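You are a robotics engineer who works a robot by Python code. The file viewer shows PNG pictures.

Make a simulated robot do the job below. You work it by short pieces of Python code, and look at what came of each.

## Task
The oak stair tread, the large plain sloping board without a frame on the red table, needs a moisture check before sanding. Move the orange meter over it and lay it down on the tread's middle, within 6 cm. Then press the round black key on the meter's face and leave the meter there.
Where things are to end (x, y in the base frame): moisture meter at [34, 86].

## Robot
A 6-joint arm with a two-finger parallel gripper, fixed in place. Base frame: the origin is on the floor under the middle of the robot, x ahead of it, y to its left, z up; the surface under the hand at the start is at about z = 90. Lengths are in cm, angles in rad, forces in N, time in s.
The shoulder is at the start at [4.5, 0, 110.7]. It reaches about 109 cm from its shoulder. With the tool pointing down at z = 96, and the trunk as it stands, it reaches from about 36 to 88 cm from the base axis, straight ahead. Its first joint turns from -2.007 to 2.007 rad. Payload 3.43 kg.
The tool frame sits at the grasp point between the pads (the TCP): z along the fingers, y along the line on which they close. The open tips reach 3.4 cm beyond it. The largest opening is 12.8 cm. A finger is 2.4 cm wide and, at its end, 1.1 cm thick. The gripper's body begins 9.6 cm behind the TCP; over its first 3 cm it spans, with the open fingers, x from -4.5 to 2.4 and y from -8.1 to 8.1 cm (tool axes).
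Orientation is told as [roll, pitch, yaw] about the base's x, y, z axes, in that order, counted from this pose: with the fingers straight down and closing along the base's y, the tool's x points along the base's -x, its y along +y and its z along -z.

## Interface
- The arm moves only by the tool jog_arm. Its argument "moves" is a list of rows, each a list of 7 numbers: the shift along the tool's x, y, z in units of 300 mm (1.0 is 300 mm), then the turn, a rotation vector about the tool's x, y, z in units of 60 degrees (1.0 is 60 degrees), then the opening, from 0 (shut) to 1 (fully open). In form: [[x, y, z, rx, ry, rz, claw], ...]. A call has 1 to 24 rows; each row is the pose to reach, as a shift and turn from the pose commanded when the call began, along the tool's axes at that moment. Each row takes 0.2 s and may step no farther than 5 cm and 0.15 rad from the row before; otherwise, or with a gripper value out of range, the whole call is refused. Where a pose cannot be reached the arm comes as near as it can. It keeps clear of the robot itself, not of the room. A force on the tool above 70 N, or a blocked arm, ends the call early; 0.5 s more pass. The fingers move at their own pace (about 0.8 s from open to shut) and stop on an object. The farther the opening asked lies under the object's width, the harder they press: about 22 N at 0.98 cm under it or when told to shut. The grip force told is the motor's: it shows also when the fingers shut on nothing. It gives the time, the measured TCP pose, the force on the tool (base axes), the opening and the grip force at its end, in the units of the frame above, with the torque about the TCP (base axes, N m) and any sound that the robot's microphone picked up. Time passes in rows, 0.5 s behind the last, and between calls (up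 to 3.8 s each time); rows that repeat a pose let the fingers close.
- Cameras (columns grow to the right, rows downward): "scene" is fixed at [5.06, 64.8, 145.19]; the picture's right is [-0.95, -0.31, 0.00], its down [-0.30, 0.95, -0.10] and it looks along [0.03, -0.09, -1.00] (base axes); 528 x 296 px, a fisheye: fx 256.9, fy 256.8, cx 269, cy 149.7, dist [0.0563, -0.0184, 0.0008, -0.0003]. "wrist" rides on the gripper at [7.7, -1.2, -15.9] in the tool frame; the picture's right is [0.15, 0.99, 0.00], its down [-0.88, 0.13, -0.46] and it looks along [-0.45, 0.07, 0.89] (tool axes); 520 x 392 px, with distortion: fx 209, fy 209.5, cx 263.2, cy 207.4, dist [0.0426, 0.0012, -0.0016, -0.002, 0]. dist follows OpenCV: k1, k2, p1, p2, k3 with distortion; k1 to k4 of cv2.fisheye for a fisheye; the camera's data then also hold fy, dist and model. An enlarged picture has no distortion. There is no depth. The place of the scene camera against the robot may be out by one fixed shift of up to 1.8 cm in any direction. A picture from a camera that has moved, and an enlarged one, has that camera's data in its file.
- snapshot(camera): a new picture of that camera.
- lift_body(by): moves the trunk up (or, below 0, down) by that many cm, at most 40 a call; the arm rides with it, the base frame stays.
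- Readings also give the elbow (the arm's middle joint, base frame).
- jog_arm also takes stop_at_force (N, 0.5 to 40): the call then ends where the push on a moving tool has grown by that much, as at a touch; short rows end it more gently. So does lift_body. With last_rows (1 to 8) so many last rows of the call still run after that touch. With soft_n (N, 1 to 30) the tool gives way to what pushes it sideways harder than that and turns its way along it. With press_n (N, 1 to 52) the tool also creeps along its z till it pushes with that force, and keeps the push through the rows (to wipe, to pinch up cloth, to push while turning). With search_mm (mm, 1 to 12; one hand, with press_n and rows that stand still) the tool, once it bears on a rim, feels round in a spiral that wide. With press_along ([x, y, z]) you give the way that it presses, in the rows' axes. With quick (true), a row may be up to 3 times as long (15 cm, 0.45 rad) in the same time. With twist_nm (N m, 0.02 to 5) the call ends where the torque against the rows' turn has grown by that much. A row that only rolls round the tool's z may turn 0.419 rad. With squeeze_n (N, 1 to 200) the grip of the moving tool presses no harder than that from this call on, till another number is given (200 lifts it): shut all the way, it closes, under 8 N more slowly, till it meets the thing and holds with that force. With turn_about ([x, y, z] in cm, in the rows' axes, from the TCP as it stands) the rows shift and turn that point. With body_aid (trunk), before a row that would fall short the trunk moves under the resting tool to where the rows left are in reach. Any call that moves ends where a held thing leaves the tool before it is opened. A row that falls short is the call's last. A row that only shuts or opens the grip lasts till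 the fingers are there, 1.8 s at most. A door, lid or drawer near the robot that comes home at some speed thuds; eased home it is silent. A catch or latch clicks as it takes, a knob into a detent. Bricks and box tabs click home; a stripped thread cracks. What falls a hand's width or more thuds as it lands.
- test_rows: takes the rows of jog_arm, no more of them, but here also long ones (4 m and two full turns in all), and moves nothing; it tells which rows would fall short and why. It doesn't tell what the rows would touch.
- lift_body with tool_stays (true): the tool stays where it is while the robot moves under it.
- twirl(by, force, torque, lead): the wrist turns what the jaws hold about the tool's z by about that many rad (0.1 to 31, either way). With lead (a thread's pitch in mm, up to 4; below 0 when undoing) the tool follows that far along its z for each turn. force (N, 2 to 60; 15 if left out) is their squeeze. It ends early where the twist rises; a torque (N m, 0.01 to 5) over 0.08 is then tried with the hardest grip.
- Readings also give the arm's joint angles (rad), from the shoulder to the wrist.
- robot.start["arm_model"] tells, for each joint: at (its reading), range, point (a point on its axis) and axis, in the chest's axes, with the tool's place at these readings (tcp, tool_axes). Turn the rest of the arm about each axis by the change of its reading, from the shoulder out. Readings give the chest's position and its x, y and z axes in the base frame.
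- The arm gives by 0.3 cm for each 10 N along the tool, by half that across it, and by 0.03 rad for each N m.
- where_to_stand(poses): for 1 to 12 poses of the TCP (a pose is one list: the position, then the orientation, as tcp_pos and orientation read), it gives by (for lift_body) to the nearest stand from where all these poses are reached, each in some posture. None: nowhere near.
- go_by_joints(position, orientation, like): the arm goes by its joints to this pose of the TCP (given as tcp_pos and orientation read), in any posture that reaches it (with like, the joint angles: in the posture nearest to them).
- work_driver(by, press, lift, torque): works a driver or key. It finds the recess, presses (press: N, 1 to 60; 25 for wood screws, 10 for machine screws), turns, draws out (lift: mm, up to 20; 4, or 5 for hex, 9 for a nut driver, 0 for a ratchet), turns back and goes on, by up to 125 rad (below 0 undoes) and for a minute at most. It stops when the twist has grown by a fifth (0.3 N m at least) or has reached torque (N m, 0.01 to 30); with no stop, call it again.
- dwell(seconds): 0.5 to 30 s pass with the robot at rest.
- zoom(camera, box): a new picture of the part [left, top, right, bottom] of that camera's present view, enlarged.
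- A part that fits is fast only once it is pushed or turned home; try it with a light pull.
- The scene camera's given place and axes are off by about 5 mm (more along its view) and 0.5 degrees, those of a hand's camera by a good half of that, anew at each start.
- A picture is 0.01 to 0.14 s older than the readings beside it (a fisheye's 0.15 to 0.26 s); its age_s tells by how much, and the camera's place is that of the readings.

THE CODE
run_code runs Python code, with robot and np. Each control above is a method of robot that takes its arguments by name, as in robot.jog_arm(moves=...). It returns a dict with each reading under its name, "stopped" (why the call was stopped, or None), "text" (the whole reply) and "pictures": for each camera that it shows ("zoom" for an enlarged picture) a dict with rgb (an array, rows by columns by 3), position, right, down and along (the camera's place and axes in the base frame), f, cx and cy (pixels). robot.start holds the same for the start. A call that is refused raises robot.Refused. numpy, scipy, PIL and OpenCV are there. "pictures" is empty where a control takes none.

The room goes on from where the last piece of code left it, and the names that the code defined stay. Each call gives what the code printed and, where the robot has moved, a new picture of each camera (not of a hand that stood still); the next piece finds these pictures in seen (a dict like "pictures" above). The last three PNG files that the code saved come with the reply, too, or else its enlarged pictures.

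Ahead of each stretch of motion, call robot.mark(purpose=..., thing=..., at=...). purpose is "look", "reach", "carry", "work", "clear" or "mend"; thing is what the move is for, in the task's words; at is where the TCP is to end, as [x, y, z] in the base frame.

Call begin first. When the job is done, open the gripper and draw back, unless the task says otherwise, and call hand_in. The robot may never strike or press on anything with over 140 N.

Request:
begin()

```text
The code runs in /workdir/runs/start0.
time: 0.0
tcp_pos: [50.36, 26.32, 118.75]
orientation: [0.0, 0.0, 0.001]
force: [-0.5, -0.4, 0.4]
torque: [-0.02, -0.02, -0.04]
grip_width: 12.77
gripper_force: 0.1
joint angles: [-0.52, 0.173, 0.0, 1.672, 0.0, 1.297, 0.52]
elbow: [14.17, 5.81, 151.43]
trunk travel left (down, up): [-62.2, 16.8]
chest position: [4.6, -0.01, 110.77]
chest axes: [[1.0, 0.0004, 0.0], [-0.0004, 1.0, -0.0001], [0.0, 0.0001, 1.0]]
at 0 s; pictures: scene, wrist
```

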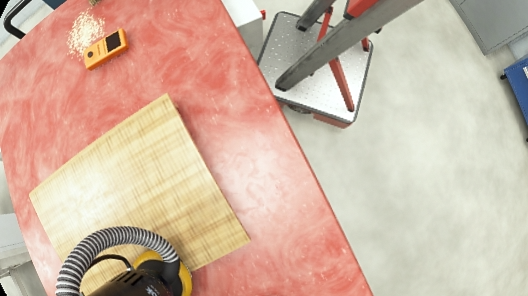

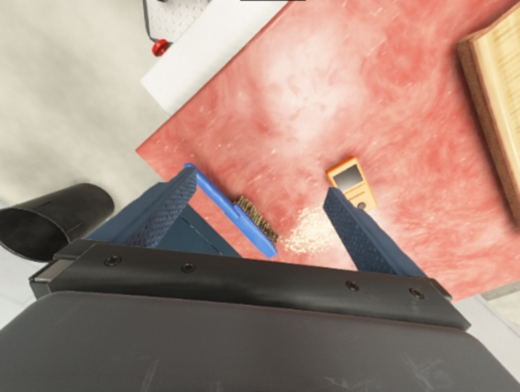

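```python
from PIL import Image
import cv2
s=robot.start
for k,v in s.items():
    if k!='pictures': print(k,v)
for c,p in s['pictures'].items():
    print(c,{k:(v if k!='rgb' else v.shape) for k,v in p.items()})
Image.fromarray(s['pictures']['scene']['rgb']).resize((1584,888),Image.LANCZOS).save('a.png')
Image.fromarray(s['pictures']['wrist']['rgb']).resize((1560,1176),Image.LANCZOS).save('b.png')
```

```text
stopped None
text time: 0.0
tcp_pos: [50.36, 26.32, 118.75]
orientation: [0.0, 0.0, 0.001]
force: [-0.5, -0.4, 0.4]
torque: [-0.02, -0.02, -0.04]
grip_width: 12.77
gripper_force: 0.1
joint angles: [-0.52, 0.173, 0.0, 1.672, 0.0, 1.297, 0.52]
elbow: [14.17, 5.81, 151.43]
trunk travel left (down, up): [-62.2, 16.8]
chest position: [4.6, -0.01, 110.77]
chest axes: [[1.0, 0.0004, 0.0], [-0.0004, 1.0, -0.0001], [0.0, 0.0001, 1.0]]
time 0.0
tcp_pos [50.36, 26.32, 118.75]
orientation [0.0, 0.0, 0.001]
force [-0.5, -0.4, 0.4]
torque [-0.02, -0.02, -0.04]
grip_width 12.77
gripper_force 0.1
joint angles [-0.52, 0.173, 0.0, 1.672, 0.0, 1.297, 0.52]
elbow [14.17, 5.81, 151.43]
trunk travel left (down, up) [-62.2, 16.8]
chest position [4.6, -0.01, 110.77]
chest axes [[1.0, 0.0004, 0.0], [-0.0004, 1.0, -0.0001], [0.0, 0.0001, 1.0]]
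arm_model {'at': [-0.52063, 0.17366, 0.0, 1.67168, 0.0, 1.29626, 0.52011], 'range': [[-1.95477, 1.95477], [-0.31416, 2.70526], [0.0, 0.0], [0.03491, 2.56563], [-2.86234, 2.86234], [-2.00713, 2.00713], [-3.00197, 3.00197]], 'point': [[0.0, -0.01, -9.99], [0.0, -0.01, 0.01], [1.89, 1.07, 12.42], [9.8, 5.61, 40.67], [21.99, 12.6, 40.98], [45.84, 26.27, 33.24], [45.84, 26.27, 26.24]], 'axis': [[0.0, 0.0001, -1.0], [-0.4974, 0.8675, 0.0001], [0.0, 0.0, 0.0], [-0.4974, 0.8675, 0.0001], [0.835, 0.4788, -0.2711], [-0.4974, 0.8675, 0.0], [0.0001, 0.0, -1.0]], 'slides': [False, False, False, False, False, False, False], 'tcp': [45.84, 26.27, 8.14], 'tool_axes': [[-1.0, -0.0005, -0.0001], [-0.0005, 1.0, 0.0], [0.0001, 0.0, -1.0]]}
scene {'position': array([  5.06,  64.8 , 145.19]), 'right': array([-0.9521, -0.3057,  0.    ]), 'down': array([-0.3043,  0.9476, -0.0972]), 'along': array([ 0.0297, -0.0926, -0.9953]), 'f': 256.9, 'cx': 269.0, 'cy': 149.7, 'fy': 256.8, 'dist': array([ 0.0563, -0.0184,  0.0008, -0.0003]), 'model': 'fisheye', 'age_s': 0.165, 'rgb': (296, 528, 3)}
wrist {'position': array([ 42.52,  25.04, 134.71]), 'right': array([-1.481e-01,  9.890e-01, -3.000e-04]), 'down': array([0.8798, 0.1319, 0.4566]), 'along': array([ 0.4517,  0.0673, -0.8896]), 'f': 209.0, 'cx': 263.2, 'cy': 207.4, 'fy': 209.5, 'dist': array([ 0.0426,  0.0012, -0.0016, -0.002 ,  0.    ]), 'model': 'radial', 'age_s': 0.047, 'rgb': (392, 520, 3)}
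at 0 s; pictures: a.png, b.png
```

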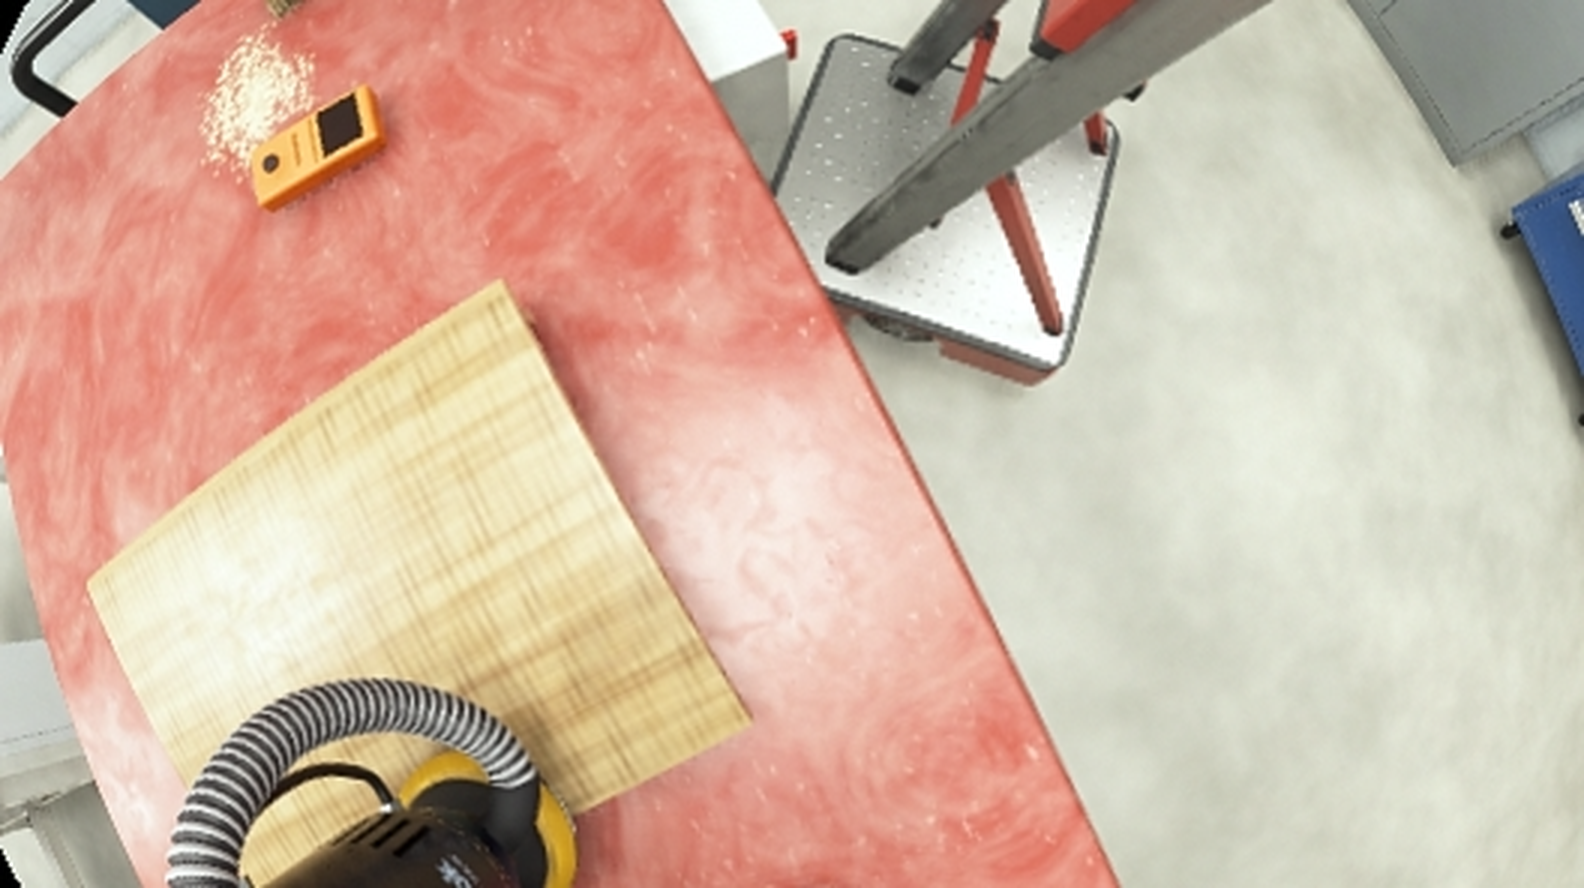

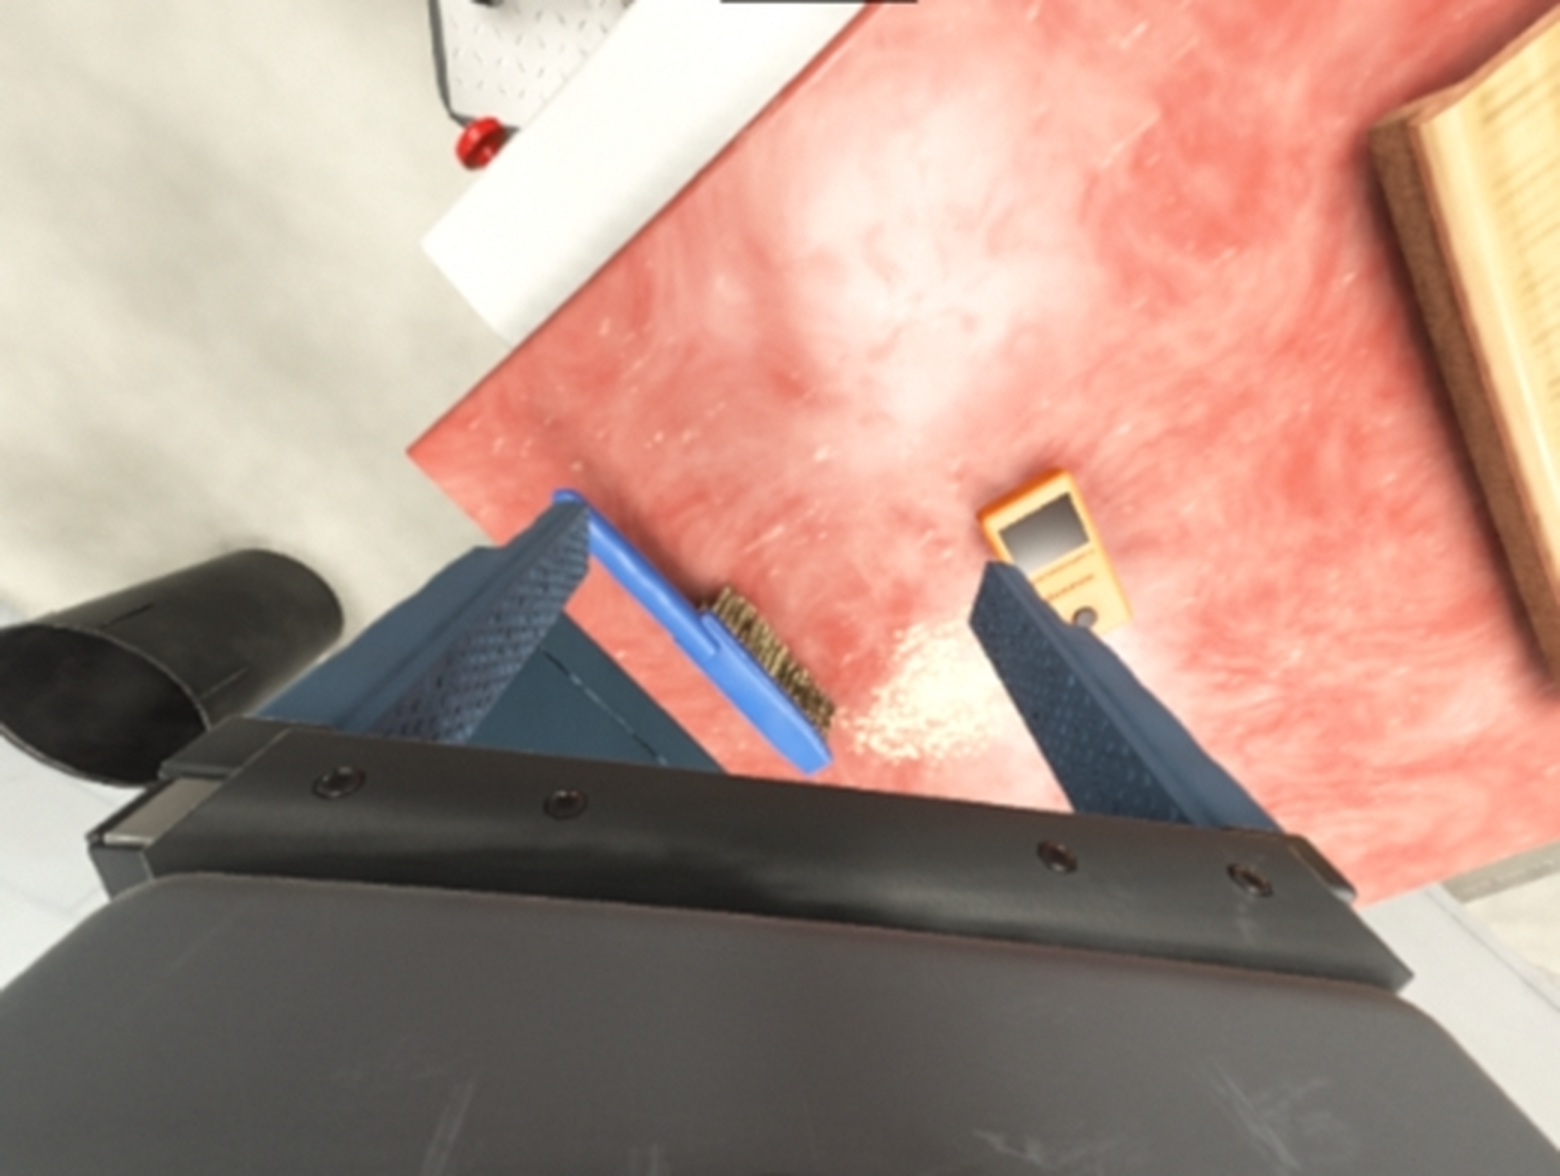

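```python
def info(p): return {k:(v if k!='rgb' else v.shape) for k,v in p.items()}
z1=robot.zoom(camera='scene',box=[70,15,145,80])['pictures']['zoom']; print(info(z1))
z2=robot.zoom(camera='wrist',box=[310,145,390,225])['pictures']['zoom']; print(info(z2))
z3=robot.zoom(camera='scene',box=[20,170,240,296])['pictures']['zoom']; print(info(z3))
```

```text
{'position': array([  5.06,  64.8 , 145.19]), 'right': array([-0.9521, -0.3057,  0.    ]), 'down': array([-0.3043,  0.9476, -0.0972]), 'along': array([ 0.0297, -0.0926, -0.9953]), 'f': 1006.8, 'cx': 1060.7, 'cy': 772.7, 'age_s': 0.165, 'rgb': (528, 528, 3)}
{'position': array([ 42.52,  25.04, 134.71]), 'right': array([-1.481e-01,  9.890e-01, -3.000e-04]), 'down': array([0.8798, 0.1319, 0.4566]), 'along': array([ 0.4517,  0.0673, -0.8896]), 'f': 1030.9, 'cx': -164.1, 'cy': 305.0, 'age_s': 0.047, 'rgb': (392, 520, 3)}
{'position': array([  5.06,  64.8 , 145.19]), 'right': array([-0.9521, -0.3057,  0.    ]), 'down': array([-0.3043,  0.9476, -0.0972]), 'along': array([ 0.0297, -0.0926, -0.9953]), 'f': 352.4, 'cx': 567.8, 'cy': 82.8, 'age_s': 0.165, 'rgb': (528, 528, 3)}
at 0 s; pictures: 002_zoom.png, 003_zoom.png, 004_zoom.png
```

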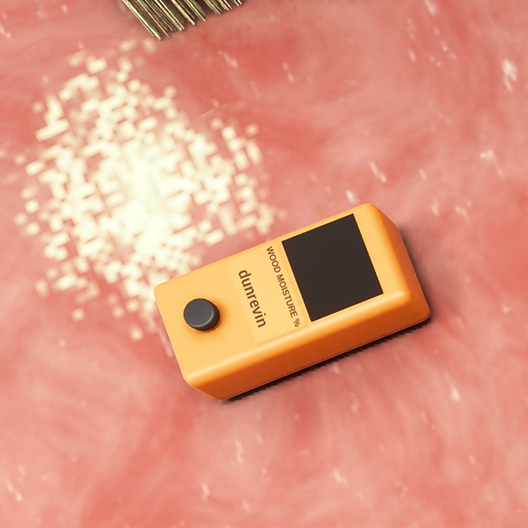

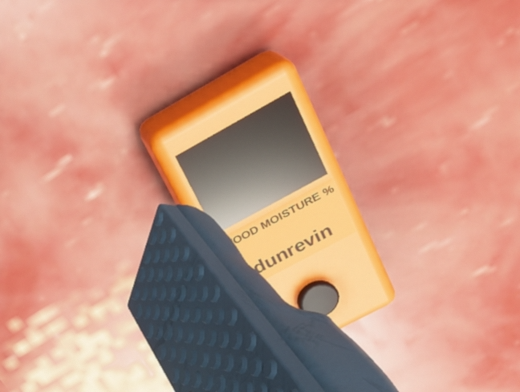

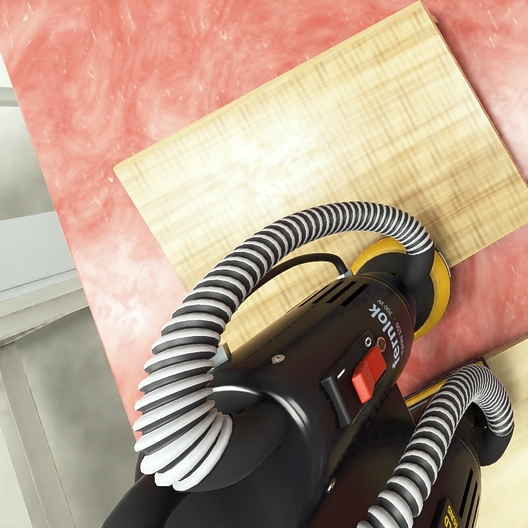

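```python
def ray(p,u,v):
    fx=p['f']; fy=p.get('fy',fx)
    K=np.array([[fx,0,p['cx']],[0,fy,p['cy']],[0,0,1.]])
    pt=np.array([[[u,v]]],float)
    if p.get('model')=='fisheye':
        x,y=cv2.fisheye.undistortPoints(pt,K,np.array(p['dist'],float))[0,0]
    elif 'dist' in p:
        x,y=cv2.undistortPoints(pt,K,np.array(p['dist'],float))[0,0]
    else: x,y=(u-p['cx'])/fx,(v-p['cy'])/fy
    d=x*np.array(p['right'])+y*np.array(p['down'])+np.array(p['along'])
    return np.array(p['position'],float),d/np.linalg.norm(d)
def onz(p,u,v,z):
    o,d=ray(p,u,v); return o+d*(z-o[2])/d[2]
def tri(*rs):
    A=np.zeros((3,3));b=np.zeros(3)
    for o,d in rs:
        M=np.eye(3)-np.outer(d,d);A+=M;b+=M@o
    X=np.linalg.solve(A,b)
    return X,[round(float(np.linalg.norm(np.cross(X-o,d))),2) for o,d in rs]
def proj(p,X):
    X=np.atleast_2d(np.array(X,float))-p['position']
    c=np.stack([X@p['right'],X@p['down'],X@p['along']],1)
    fx=p['f']; fy=p.get('fy',fx)
    K=np.array([[fx,0,p['cx']],[0,fy,p['cy']],[0,0,1.]])
    if p.get('model')=='fisheye':
        return cv2.fisheye.projectPoints(c[None],np.zeros(3),np.zeros(3),K,np.array(p['dist'],float))[0][0]
    return cv2.projectPoints(c,np.zeros(3),np.zeros(3),K,np.array(p.get('dist',np.zeros(5)),float))[0][:,0]
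np.set_printoptions(precision=2,suppress=True)
S0=s['pictures']['scene'];W0=s['pictures']['wrist']
for n,a,b in [('key',(199,313),(320,298)),('d1',(353,213),(176,156)),('d2',(383,293),(291,92)),('d3',(311,321),(328,174))]:
    print(n,tri(ray(z1,*a),ray(z2,*b)))
print('tread corner',tri(ray(S0,501/3,280/3),ray(W0,1420/3,125/3)))
for uv in [(501,280),(751,720),(88,584)]:
    print([onz(S0,uv[0]/3,uv[1]/3,z) for z in (90,95,100)])
z4=robot.zoom(camera='wrist',box=[420,0,520,100])['pictures']['zoom']; print(info(z4))
z5=robot.zoom(camera='scene',box=[140,80,200,140])['pictures']['zoom']; print(info(z5))
z6=robot.zoom(camera='scene',box=[0,100,300,296])['pictures']['zoom']; print(info(z6))
```

```text
key (array([60.24, 50.16, 92.13]), [0.24, 0.24])
d1 (array([54.8 , 41.81, 91.52]), [0.21, 0.21])
d2 (array([51.32, 45.77, 91.6 ]), [0.19, 0.19])
d3 (array([54.54, 48.58, 91.68]), [0.24, 0.24])
tread corner (array([31.31, 55.06, 94.17]), [0.1, 0.1])
[array([33.55, 54.33, 90.  ]), array([30.96, 55.28, 95.  ]), array([ 28.38,  56.22, 100.  ])]
[array([ 4.55, 79.59, 90.  ]), array([ 4.6 , 78.25, 95.  ]), array([  4.64,  76.91, 100.  ])]
[array([68.91, 93.41, 90.  ]), array([63.13, 90.82, 95.  ]), array([ 57.34,  88.23, 100.  ])]
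{'position': array([ 42.52,  25.04, 134.71]), 'right': array([-0.15,  0.99, -0.  ]), 'down': array([0.88, 0.13, 0.46]), 'along': array([ 0.45,  0.07, -0.89]), 'f': 864.7, 'cx': -546.5, 'cy': 805.3, 'age_s': 0.047, 'rgb': (392, 520, 3)}
{'position': array([  5.06,  64.8 , 145.19]), 'right': array([-0.95, -0.31,  0.  ]), 'down': array([-0.3 ,  0.95, -0.1 ]), 'along': array([ 0.03, -0.09, -1.  ]), 'f': 1890.6, 'cx': 1046.6, 'cy': 583.1, 'age_s': 0.165, 'rgb': (528, 528, 3)}
{'position': array([  5.06,  64.8 , 145.19]), 'right': array([-0.95, -0.31,  0.  ]), 'down': array([-0.3 ,  0.95, -0.1 ]), 'along': array([ 0.03, -0.09, -1.  ]), 'f': 216.1, 'cx': 463.2, 'cy': 64.4, 'age_s': 0.165, 'rgb': (528, 528, 3)}
at 0 s; pictures: 005_zoom.png, 006_zoom.png, 007_zoom.png
```

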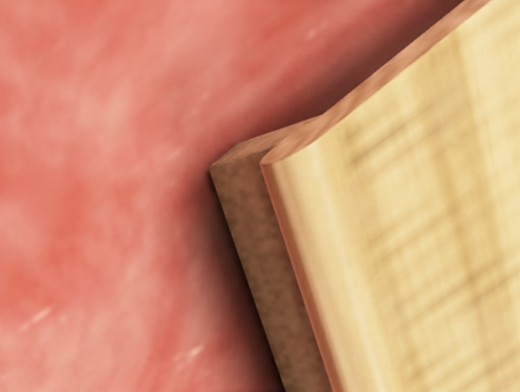

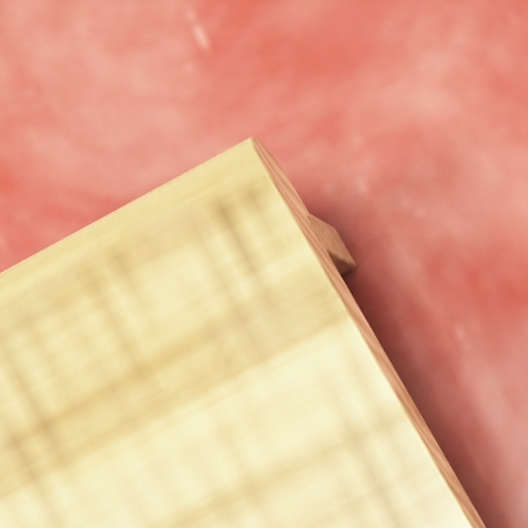

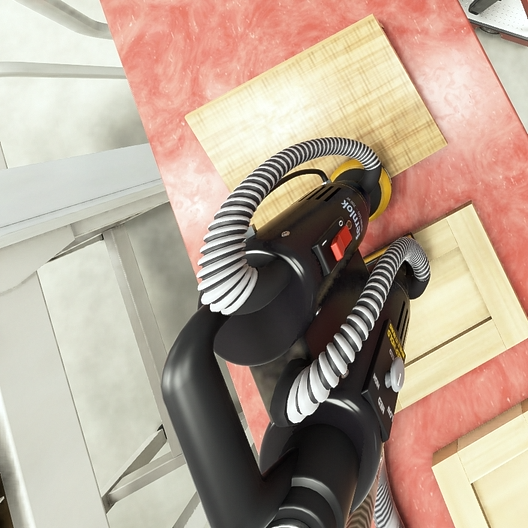

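```python
z7=robot.zoom(camera='scene',box=[0,0,528,296])['pictures']['zoom']; print(info(z7))
z8=robot.zoom(camera='scene',box=[0,270,400,296])['pictures']['zoom']; print(info(z8))
z9=robot.zoom(camera='wrist',box=[480,0,520,392])['pictures']['zoom']; print(info(z9))
```

```text
{'position': array([  5.06,  64.8 , 145.19]), 'right': array([-0.95, -0.31,  0.  ]), 'down': array([-0.3 ,  0.95, -0.1 ]), 'along': array([ 0.03, -0.09, -1.  ]), 'f': 123.1, 'cx': 263.8, 'cy': 263.8, 'age_s': 0.165, 'rgb': (528, 528, 3)}
{'position': array([  5.06,  64.8 , 145.19]), 'right': array([-0.95, -0.31,  0.  ]), 'down': array([-0.3 ,  0.95, -0.1 ]), 'along': array([ 0.03, -0.09, -1.  ]), 'f': 191.3, 'cx': 410.0, 'cy': 117.6, 'age_s': 0.165, 'rgb': (528, 528, 3)}
{'position': array([ 42.52,  25.04, 134.71]), 'right': array([-0.15,  0.99, -0.  ]), 'down': array([0.88, 0.13, 0.46]), 'along': array([ 0.45,  0.07, -0.89]), 'f': 224.5, 'cx': 237.4, 'cy': 205.4, 'age_s': 0.047, 'rgb': (392, 520, 3)}
at 0 s; pictures: 008_zoom.png, 009_zoom.png, 010_zoom.png
```

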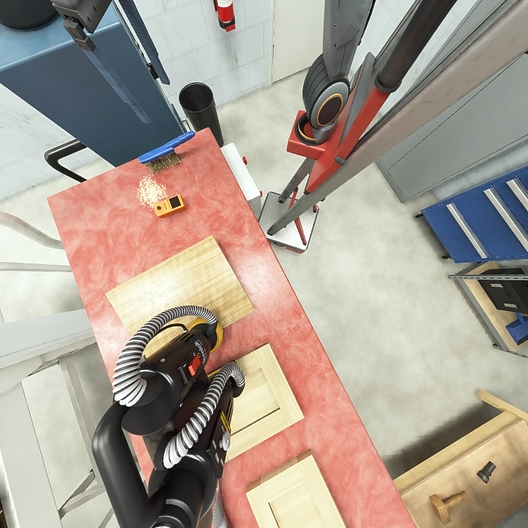

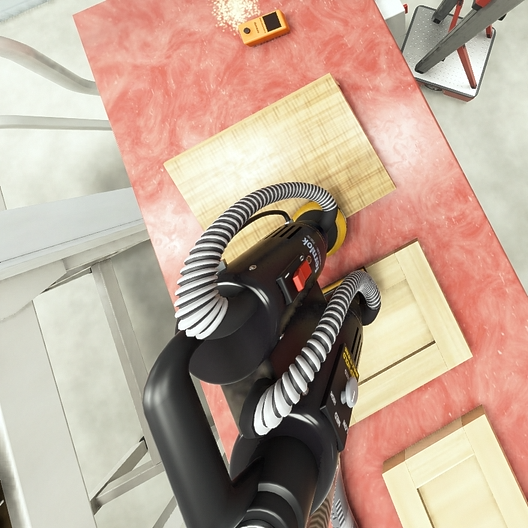

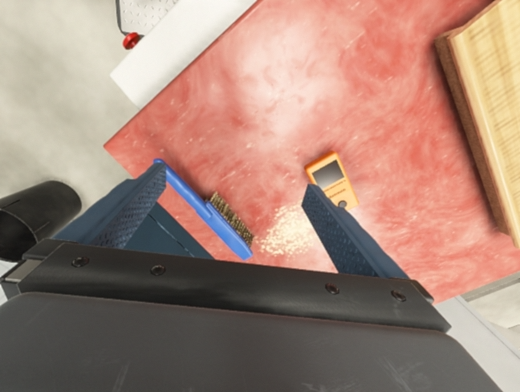

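```python
za=robot.zoom(camera='scene',box=[110,225,200,296])['pictures']['zoom']; print(info(za))
zb=robot.zoom(camera='scene',box=[215,205,275,265])['pictures']['zoom']; print(info(zb))
zc=robot.zoom(camera='scene',box=[15,170,65,220])['pictures']['zoom']; print(info(zc))
```

```text
{'position': array([  5.06,  64.8 , 145.19]), 'right': array([-0.95, -0.31,  0.  ]), 'down': array([-0.3 ,  0.95, -0.1 ]), 'along': array([ 0.03, -0.09, -1.  ]), 'f': 1050.8, 'cx': 823.3, 'cy': -276.7, 'age_s': 0.165, 'rgb': (528, 528, 3)}
{'position': array([  5.06,  64.8 , 145.19]), 'right': array([-0.95, -0.31,  0.  ]), 'down': array([-0.3 ,  0.95, -0.1 ]), 'along': array([ 0.03, -0.09, -1.  ]), 'f': 1969.7, 'cx': 462.0, 'cy': -426.4, 'age_s': 0.165, 'rgb': (528, 528, 3)}
{'position': array([  5.06,  64.8 , 145.19]), 'right': array([-0.95, -0.31,  0.  ]), 'down': array([-0.3 ,  0.95, -0.1 ]), 'along': array([ 0.03, -0.09, -1.  ]), 'f': 1087.7, 'cx': 1591.8, 'cy': -9.5, 'age_s': 0.165, 'rgb': (528, 528, 3)}
at 0 s; pictures: 011_zoom.png, 012_zoom.png, 013_zoom.png
```

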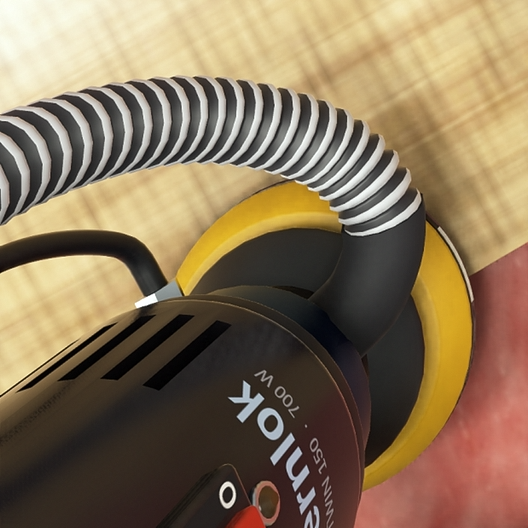

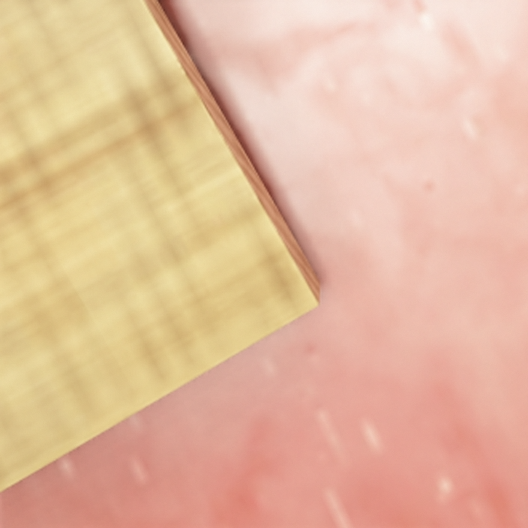

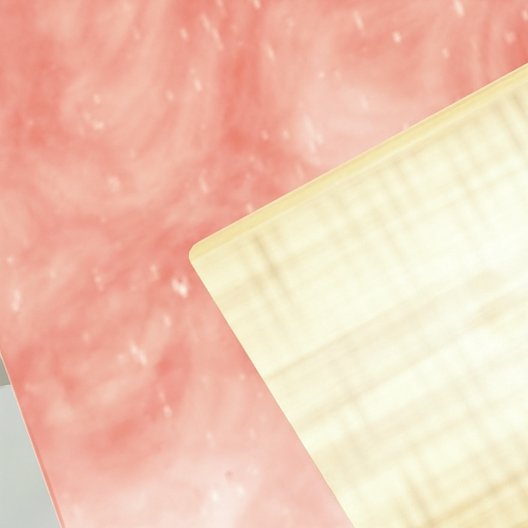

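```python
zd=robot.zoom(camera='scene',box=[70,220,150,280])['pictures']['zoom']; print(info(zd))
ze=robot.zoom(camera='scene',box=[45,260,110,296])['pictures']['zoom']; print(info(ze))
try:
    zf=robot.zoom(camera='scene',box=[90,-90,190,10])['pictures']['zoom']; print(info(zf))
except Exception as e: print(e)
for p in ([34,86,95,0,0,1.2],[34,86,95,0,-0.5,1.2],[34,86,95,0,-0.6,1.75],[56,47,92,0,-0.6,0.72],[56,47,92,0,0,0.72]):
    print(p,robot.where_to_stand(poses=[p])['text'])
```

```text
{'position': array([  5.06,  64.8 , 145.19]), 'right': array([-0.95, -0.31,  0.  ]), 'down': array([-0.3 ,  0.95, -0.1 ]), 'along': array([ 0.03, -0.09, -1.  ]), 'f': 976.9, 'cx': 1021.1, 'cy': -216.4, 'age_s': 0.165, 'rgb': (528, 528, 3)}
{'position': array([  5.06,  64.8 , 145.19]), 'right': array([-0.95, -0.31,  0.  ]), 'down': array([-0.3 ,  0.95, -0.1 ]), 'along': array([ 0.03, -0.09, -1.  ]), 'f': 926.7, 'cx': 1216.1, 'cy': -372.1, 'age_s': 0.165, 'rgb': (528, 528, 3)}
-90 is not a number from 0 to 296
[34, 86, 95, 0, 0, 1.2] by: None
[34, 86, 95, 0, -0.5, 1.2] by: 0.0
[34, 86, 95, 0, -0.6, 1.75] by: 0.0
[56, 47, 92, 0, -0.6, 0.72] by: 0.0
[56, 47, 92, 0, 0, 0.72] by: 0.0
at 0 s; pictures: scene, wrist, 014_zoom.png, 015_zoom.png
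```

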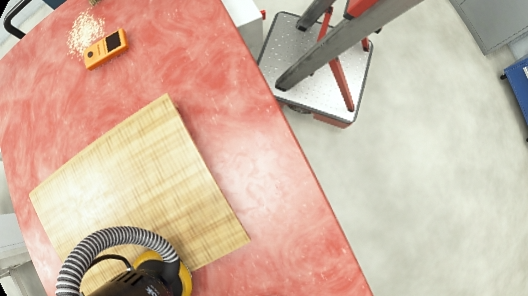

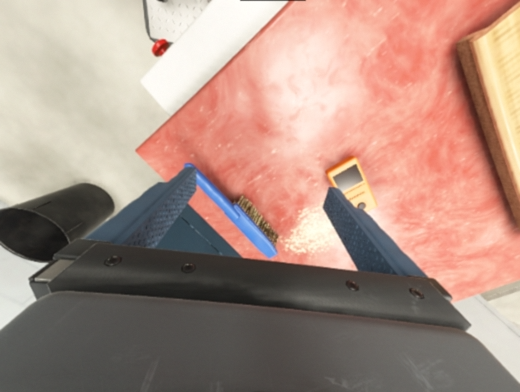

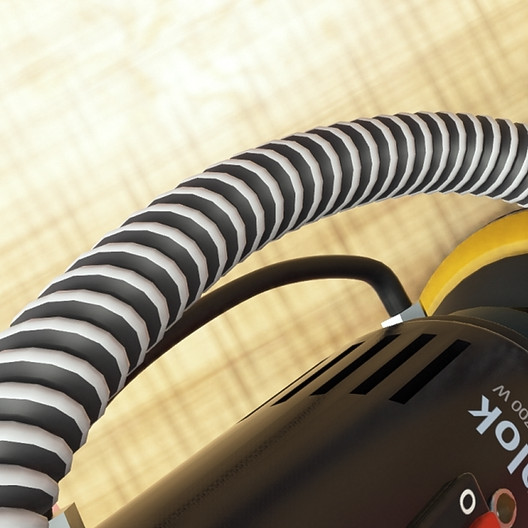

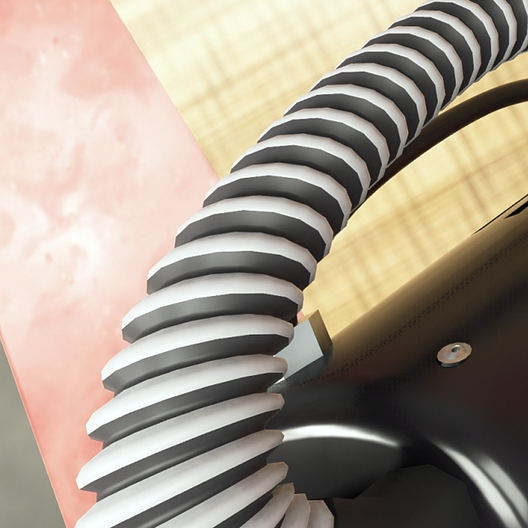

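```python
pairs=[(za,(343,228),(421,205)),(za,(320,195),(372,130)),(za,(240,168),(255,87)),(za,(160,165),(155,79)),(za,(60,195),(30,103)),
(zd,(300,225),(265,143)),(zd,(200,297),(135,217)),(zd,(130,375),(35,300)),(ze,(330,250),(200,205)),(ze,(300,310),(148,280)),(ze,(285,380),(103,385)),(ze,(283,450),(78,480))]
hose=[]
for p,a,b in pairs:
    o,d1=ray(p,*a);_,d2=ray(p,*b)
    ang=np.arccos(d1@d2);d=(d1+d2);d/=np.linalg.norm(d)
    hose.append(d/ang)
    print(round(ang,4),[o+d*D/ang for D in (3.0,2.4,1.8)])
hose=np.array(hose)
# tread: edges' planes
def pl(p,a,q,b):
    n=np.cross(ray(p,*a)[1],ray(q,*b)[1]);return n/np.linalg.norm(n)
nose=pl(z5,(251,138),zc,(196,246))
back=pl(zb,(319,303),za,(472,275))
e1=pl(z5,(300,218),zb,(319,303))
e2=pl(zc,(195,268),ze,(217,178))
L=np.cross(nose,back);L/=np.linalg.norm(L);Wd=np.cross(e1,e2);Wd/=np.linalg.norm(Wd)
print(L*100,Wd*100,L@Wd, np.cross(L,Wd)*100)
print('batten foot',tri(ray(z4,213,165),ray(z5,300,215)))
print('nose',tri(ray(z4,272,165),ray(z5,251,138)))
print('table corner',tri(ray(W0,406/3,451/3),ray(z7,209,127)))
for z in (89,90,91,92): print(onz(zb,319,303,z),onz(zb,320,290,z))
```

```text
0.0584 [array([17.51, 85.69, 99.91]), array([ 15.02,  81.51, 108.97]), array([ 12.53,  77.33, 118.02])]
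0.0576 [array([19.9 , 84.38, 99.28]), array([ 16.93,  80.46, 108.46]), array([ 13.96,  76.55, 117.64])]
0.0598 [array([ 23.18,  83.11, 102.12]), array([ 19.56,  79.45, 110.73]), array([ 15.93,  75.78, 119.35])]
0.0634 [array([ 24.77,  82.33, 105.89]), array([ 20.83,  78.82, 113.75]), array([ 16.89,  75.32, 121.61])]
0.0698 [array([ 25.14,  81.79, 111.23]), array([ 21.12,  78.39, 118.02]), array([ 17.11,  74.99, 124.81])]
0.069 [array([ 25.65,  82.16, 111.09]), array([ 21.53,  78.69, 117.91]), array([ 17.41,  75.21, 124.73])]
0.074 [array([ 25.53,  82.97, 115.31]), array([ 21.43,  79.34, 121.29]), array([ 17.34,  75.7 , 127.26])]
0.0796 [array([ 24.46,  83.38, 118.77]), array([ 20.58,  79.66, 124.05]), array([ 16.7 ,  75.95, 129.34])]
0.0827 [array([ 23.72,  84.06, 120.76]), array([ 19.99,  80.21, 125.65]), array([ 16.25,  76.35, 130.53])]
0.085 [array([ 22.97,  84.63, 122.14]), array([ 19.39,  80.67, 126.75]), array([ 15.8 ,  76.7 , 131.36])]
0.0868 [array([ 21.97,  85.51, 123.26]), array([ 18.59,  81.37, 127.65]), array([ 15.2 ,  77.23, 132.03])]
0.0905 [array([ 20.51,  85.72, 124.65]), array([ 17.42,  81.53, 128.76]), array([ 14.33,  77.35, 132.86])]
[67.29 73.97  0.17] [ 73.11 -67.29  11.22] -0.00557891891532911 [  8.41  -7.43 -99.37]
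batten foot (array([30.86, 55.74, 90.25]), [0.43, 0.43])
nose (array([31.34, 54.96, 94.2 ]), [0.05, 0.05])
table corner (array([56.95, -1.34, 87.05]), [0.02, 0.02])
[ 4.3  80.08 89.  ] [ 4.39 79.74 89.  ]
[ 4.32 79.81 90.  ] [ 4.4  79.48 90.  ]
[ 4.33 79.54 91.  ] [ 4.41 79.21 91.  ]
[ 4.35 79.27 92.  ] [ 4.42 78.95 92.  ]
at 0 s; pictures: none, as the robot has not moved
```

```python
from scipy.spatial.transform import Rotation as Ro, Slerp
R0=np.diag([-1.,1,-1])
def Rof(o): return Ro.from_euler('xyz',o).as_matrix()@R0
def Oof(R): return Ro.from_matrix(R@R0.T).as_euler('xyz')
def pose(r): return np.array(r['tcp_pos'],float),Rof(r['orientation'])
def rows(cur,path):
    p0,Rc=cur;out=[]
    for p,R,g in path:
        out.append([*map(float,Rc.T@(p-p0)/30),*map(float,Ro.from_matrix(Rc.T@R).as_rotvec()/(np.pi/3)),float(g)])
    return out
def steps(cur,path):
    P=[cur]+[(p,R) for p,R,g in path]
    return max(np.linalg.norm(a[0]-b[0]) for a,b in zip(P,P[1:])),max(Ro.from_matrix(a[1].T@b[1]).magnitude() for a,b in zip(P,P[1:]))
def sl(Ra,Rb,t): return Ra@Ro.from_rotvec(t*Ro.from_matrix(Ra.T@Rb).as_rotvec()).as_matrix()
def ease(t): return 0.5*t+0.5*t*t*(3-2*t)
def bez(P,t):
    P=[np.array(p,float) for p in P]
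    while len(P)>1: P=[a+(b-a)*t for a,b in zip(P,P[1:])]
    return P[0]
C=np.array([onz(z1,*uv,91.4) for uv in [(154,286),(372,203),(412,298),(187,382)]]);print(C,C.mean(0))
ax=(C[0]-C[1]+C[3]-C[2])/2;print(np.linalg.norm(ax),np.degrees(np.arctan2(ax[1],ax[0])),np.linalg.norm(C[1]-C[2]))
yaw=np.arctan2(ax[1],ax[0]);tilt=np.radians(40)
Rg=Rof([0,-tilt,yaw]);mc=C.mean(0)
pg=np.array([mc[0],mc[1],91.8])-2.2*Rg[:,2]
pre=pg-5*Rg[:,2]+np.array([0,0,4.]);print(pg,pre)
cur=pose(s)
N=14
path=[(bez([cur[0],[pre[0]-1.5,pre[1]-4,pre[2]+9],pre],ease(i/N)),sl(cur[1],Rg,ease(i/N)),1-0.15*i/N) for i in range(1,N+1)]
print(steps(cur,path));print(robot.test_rows(moves=rows(cur,path))['text'])
```

```text
[[63.72 49.18 91.4 ]
 [53.87 40.79 91.4 ]
 [49.62 45.4  91.4 ]
 [59.77 53.84 91.4 ]] [56.75 47.3  91.4 ]
13.072609164799541 40.073434227094744 6.263662435271797
[55.66 46.39 93.49] [ 53.21  44.32 101.32]
(np.float64(2.3484638795644237), 0.08689915160092689)
every row is in reach
at 0 s; pictures: scene, wrist
```

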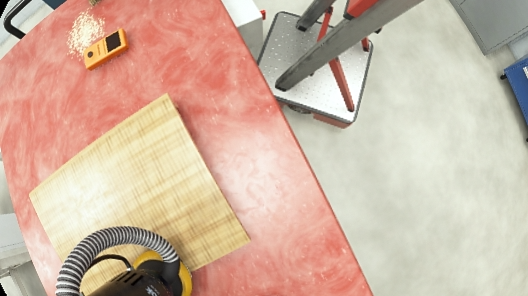

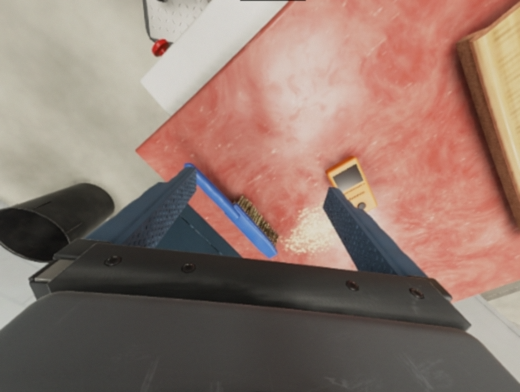

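```python
Wz0=[robot.zoom(camera='wrist',box=b)['pictures']['zoom'] for b in ([310,145,390,225],[250,170,370,260],[370,160,520,280],[350,60,500,170],[430,150,520,260])]
Sz0=[robot.zoom(camera='scene',box=b)['pictures']['zoom'] for b in ([80,25,132,72],[10,40,110,150],[90,40,190,130])]
robot.mark(purpose='reach',thing='moisture meter',at=[float(x) for x in pg])
N=12
path=[(bez([cur[0],[pre[0]-1.5,pre[1]-4,pre[2]+9],pre],ease(i/N)),sl(cur[1],Rg,ease(i/N)),1-0.15*i/N) for i in range(1,N+1)]
r=robot.jog_arm(moves=rows(cur,path));print(r['text'])
W1=robot.snapshot(camera='wrist')['pictures']['wrist']
Image.fromarray(W1['rgb']).resize((1560,1176),Image.LANCZOS).save('b.png')
```

```text
time: 2.9
tcp_pos: [53.37, 44.43, 101.41]
orientation: [-0.003, -0.693, 0.701]
force: [0.5, -0.4, -0.3]
torque: [0.05, 0.01, 0.01]
grip_width: 10.92
gripper_force: 0.2
joint angles: [-0.75, 0.351, 0.0, 2.042, -0.536, 0.065, 0.574]
elbow: [18.1, 12.54, 148.7]
joints allow a turn about the tool's z of: [2.618, -4.014]
trunk travel left (down, up): [-62.2, 16.8]
chest position: [4.59, -0.01, 110.77]
chest axes: [[1.0, 0.0, 0.0], [0.0, 1.0, -0.0001], [0.0, 0.0001, 1.0]]
at 3 s; pictures: scene, wrist, b.png
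```

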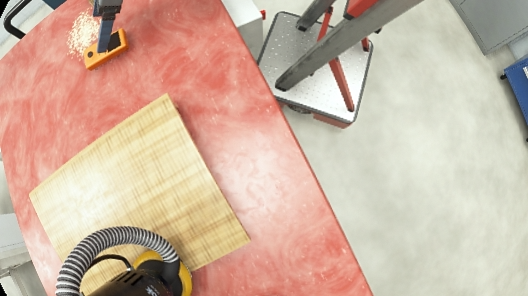

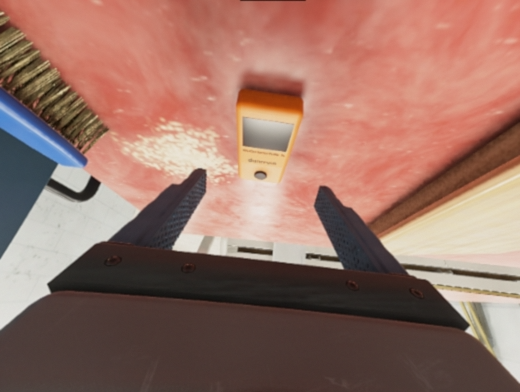

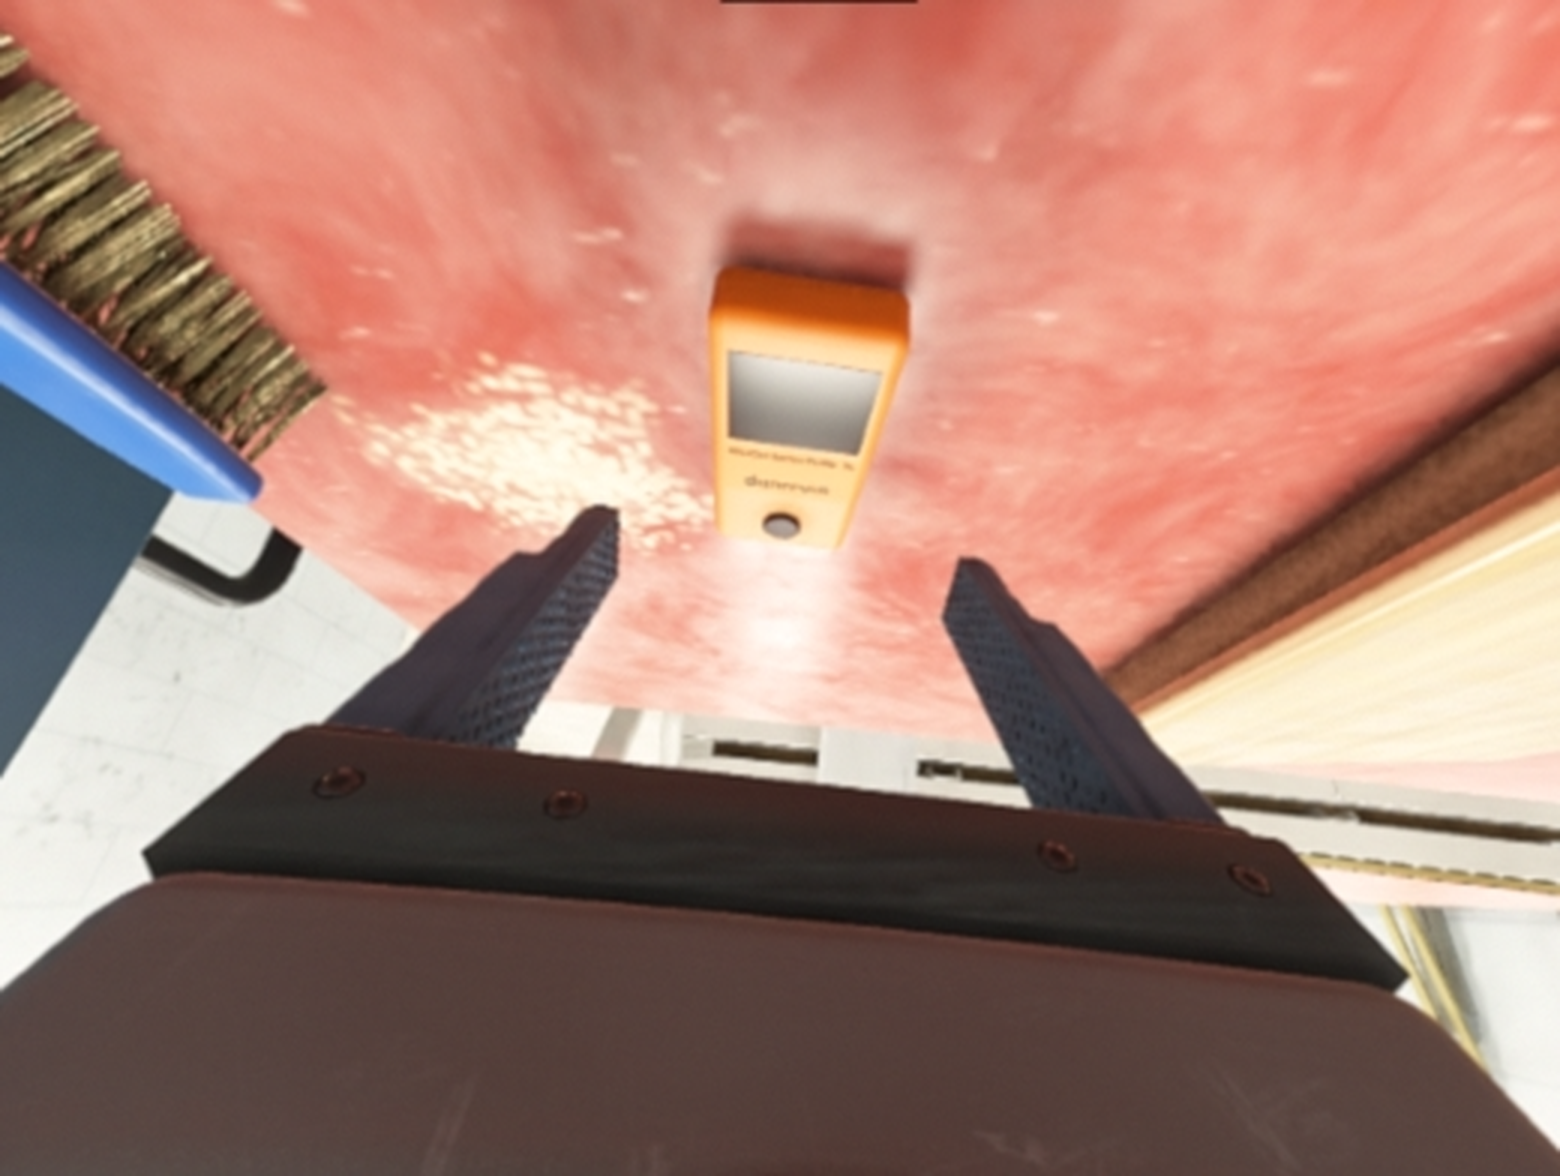

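```python
y1=robot.zoom(camera='wrist',box=[215,80,325,190])['pictures']['zoom'];print(info(y1))
y2=robot.zoom(camera='scene',box=[80,10,140,72])['pictures']['zoom'];print(info(y2))
def up(p,name,k=2): Image.fromarray(p['rgb']).resize((p['rgb'].shape[1]*k,p['rgb'].shape[0]*k),Image.LANCZOS).save(name)
up(y1,'a.png');up(Wz0[0],'b.png');up(Sz0[0],'c.png')
```

```text
{'position': array([ 41.52,  32.97, 108.8 ]), 'right': array([-0.72,  0.68, -0.09]), 'down': array([0.21, 0.35, 0.91]), 'along': array([ 0.66,  0.64, -0.4 ]), 'f': 761.0, 'cx': 234.9, 'cy': 454.4, 'age_s': 0.039, 'rgb': (392, 520, 3)}
{'position': array([  5.06,  64.8 , 145.19]), 'right': array([-0.95, -0.31,  0.  ]), 'down': array([-0.3 ,  0.95, -0.1 ]), 'along': array([ 0.03, -0.09, -1.  ]), 'f': 1236.7, 'cx': 1216.7, 'cy': 921.4, 'age_s': 0.191, 'rgb': (528, 528, 3)}
at 3 s; pictures: a.png, b.png, c.png
```

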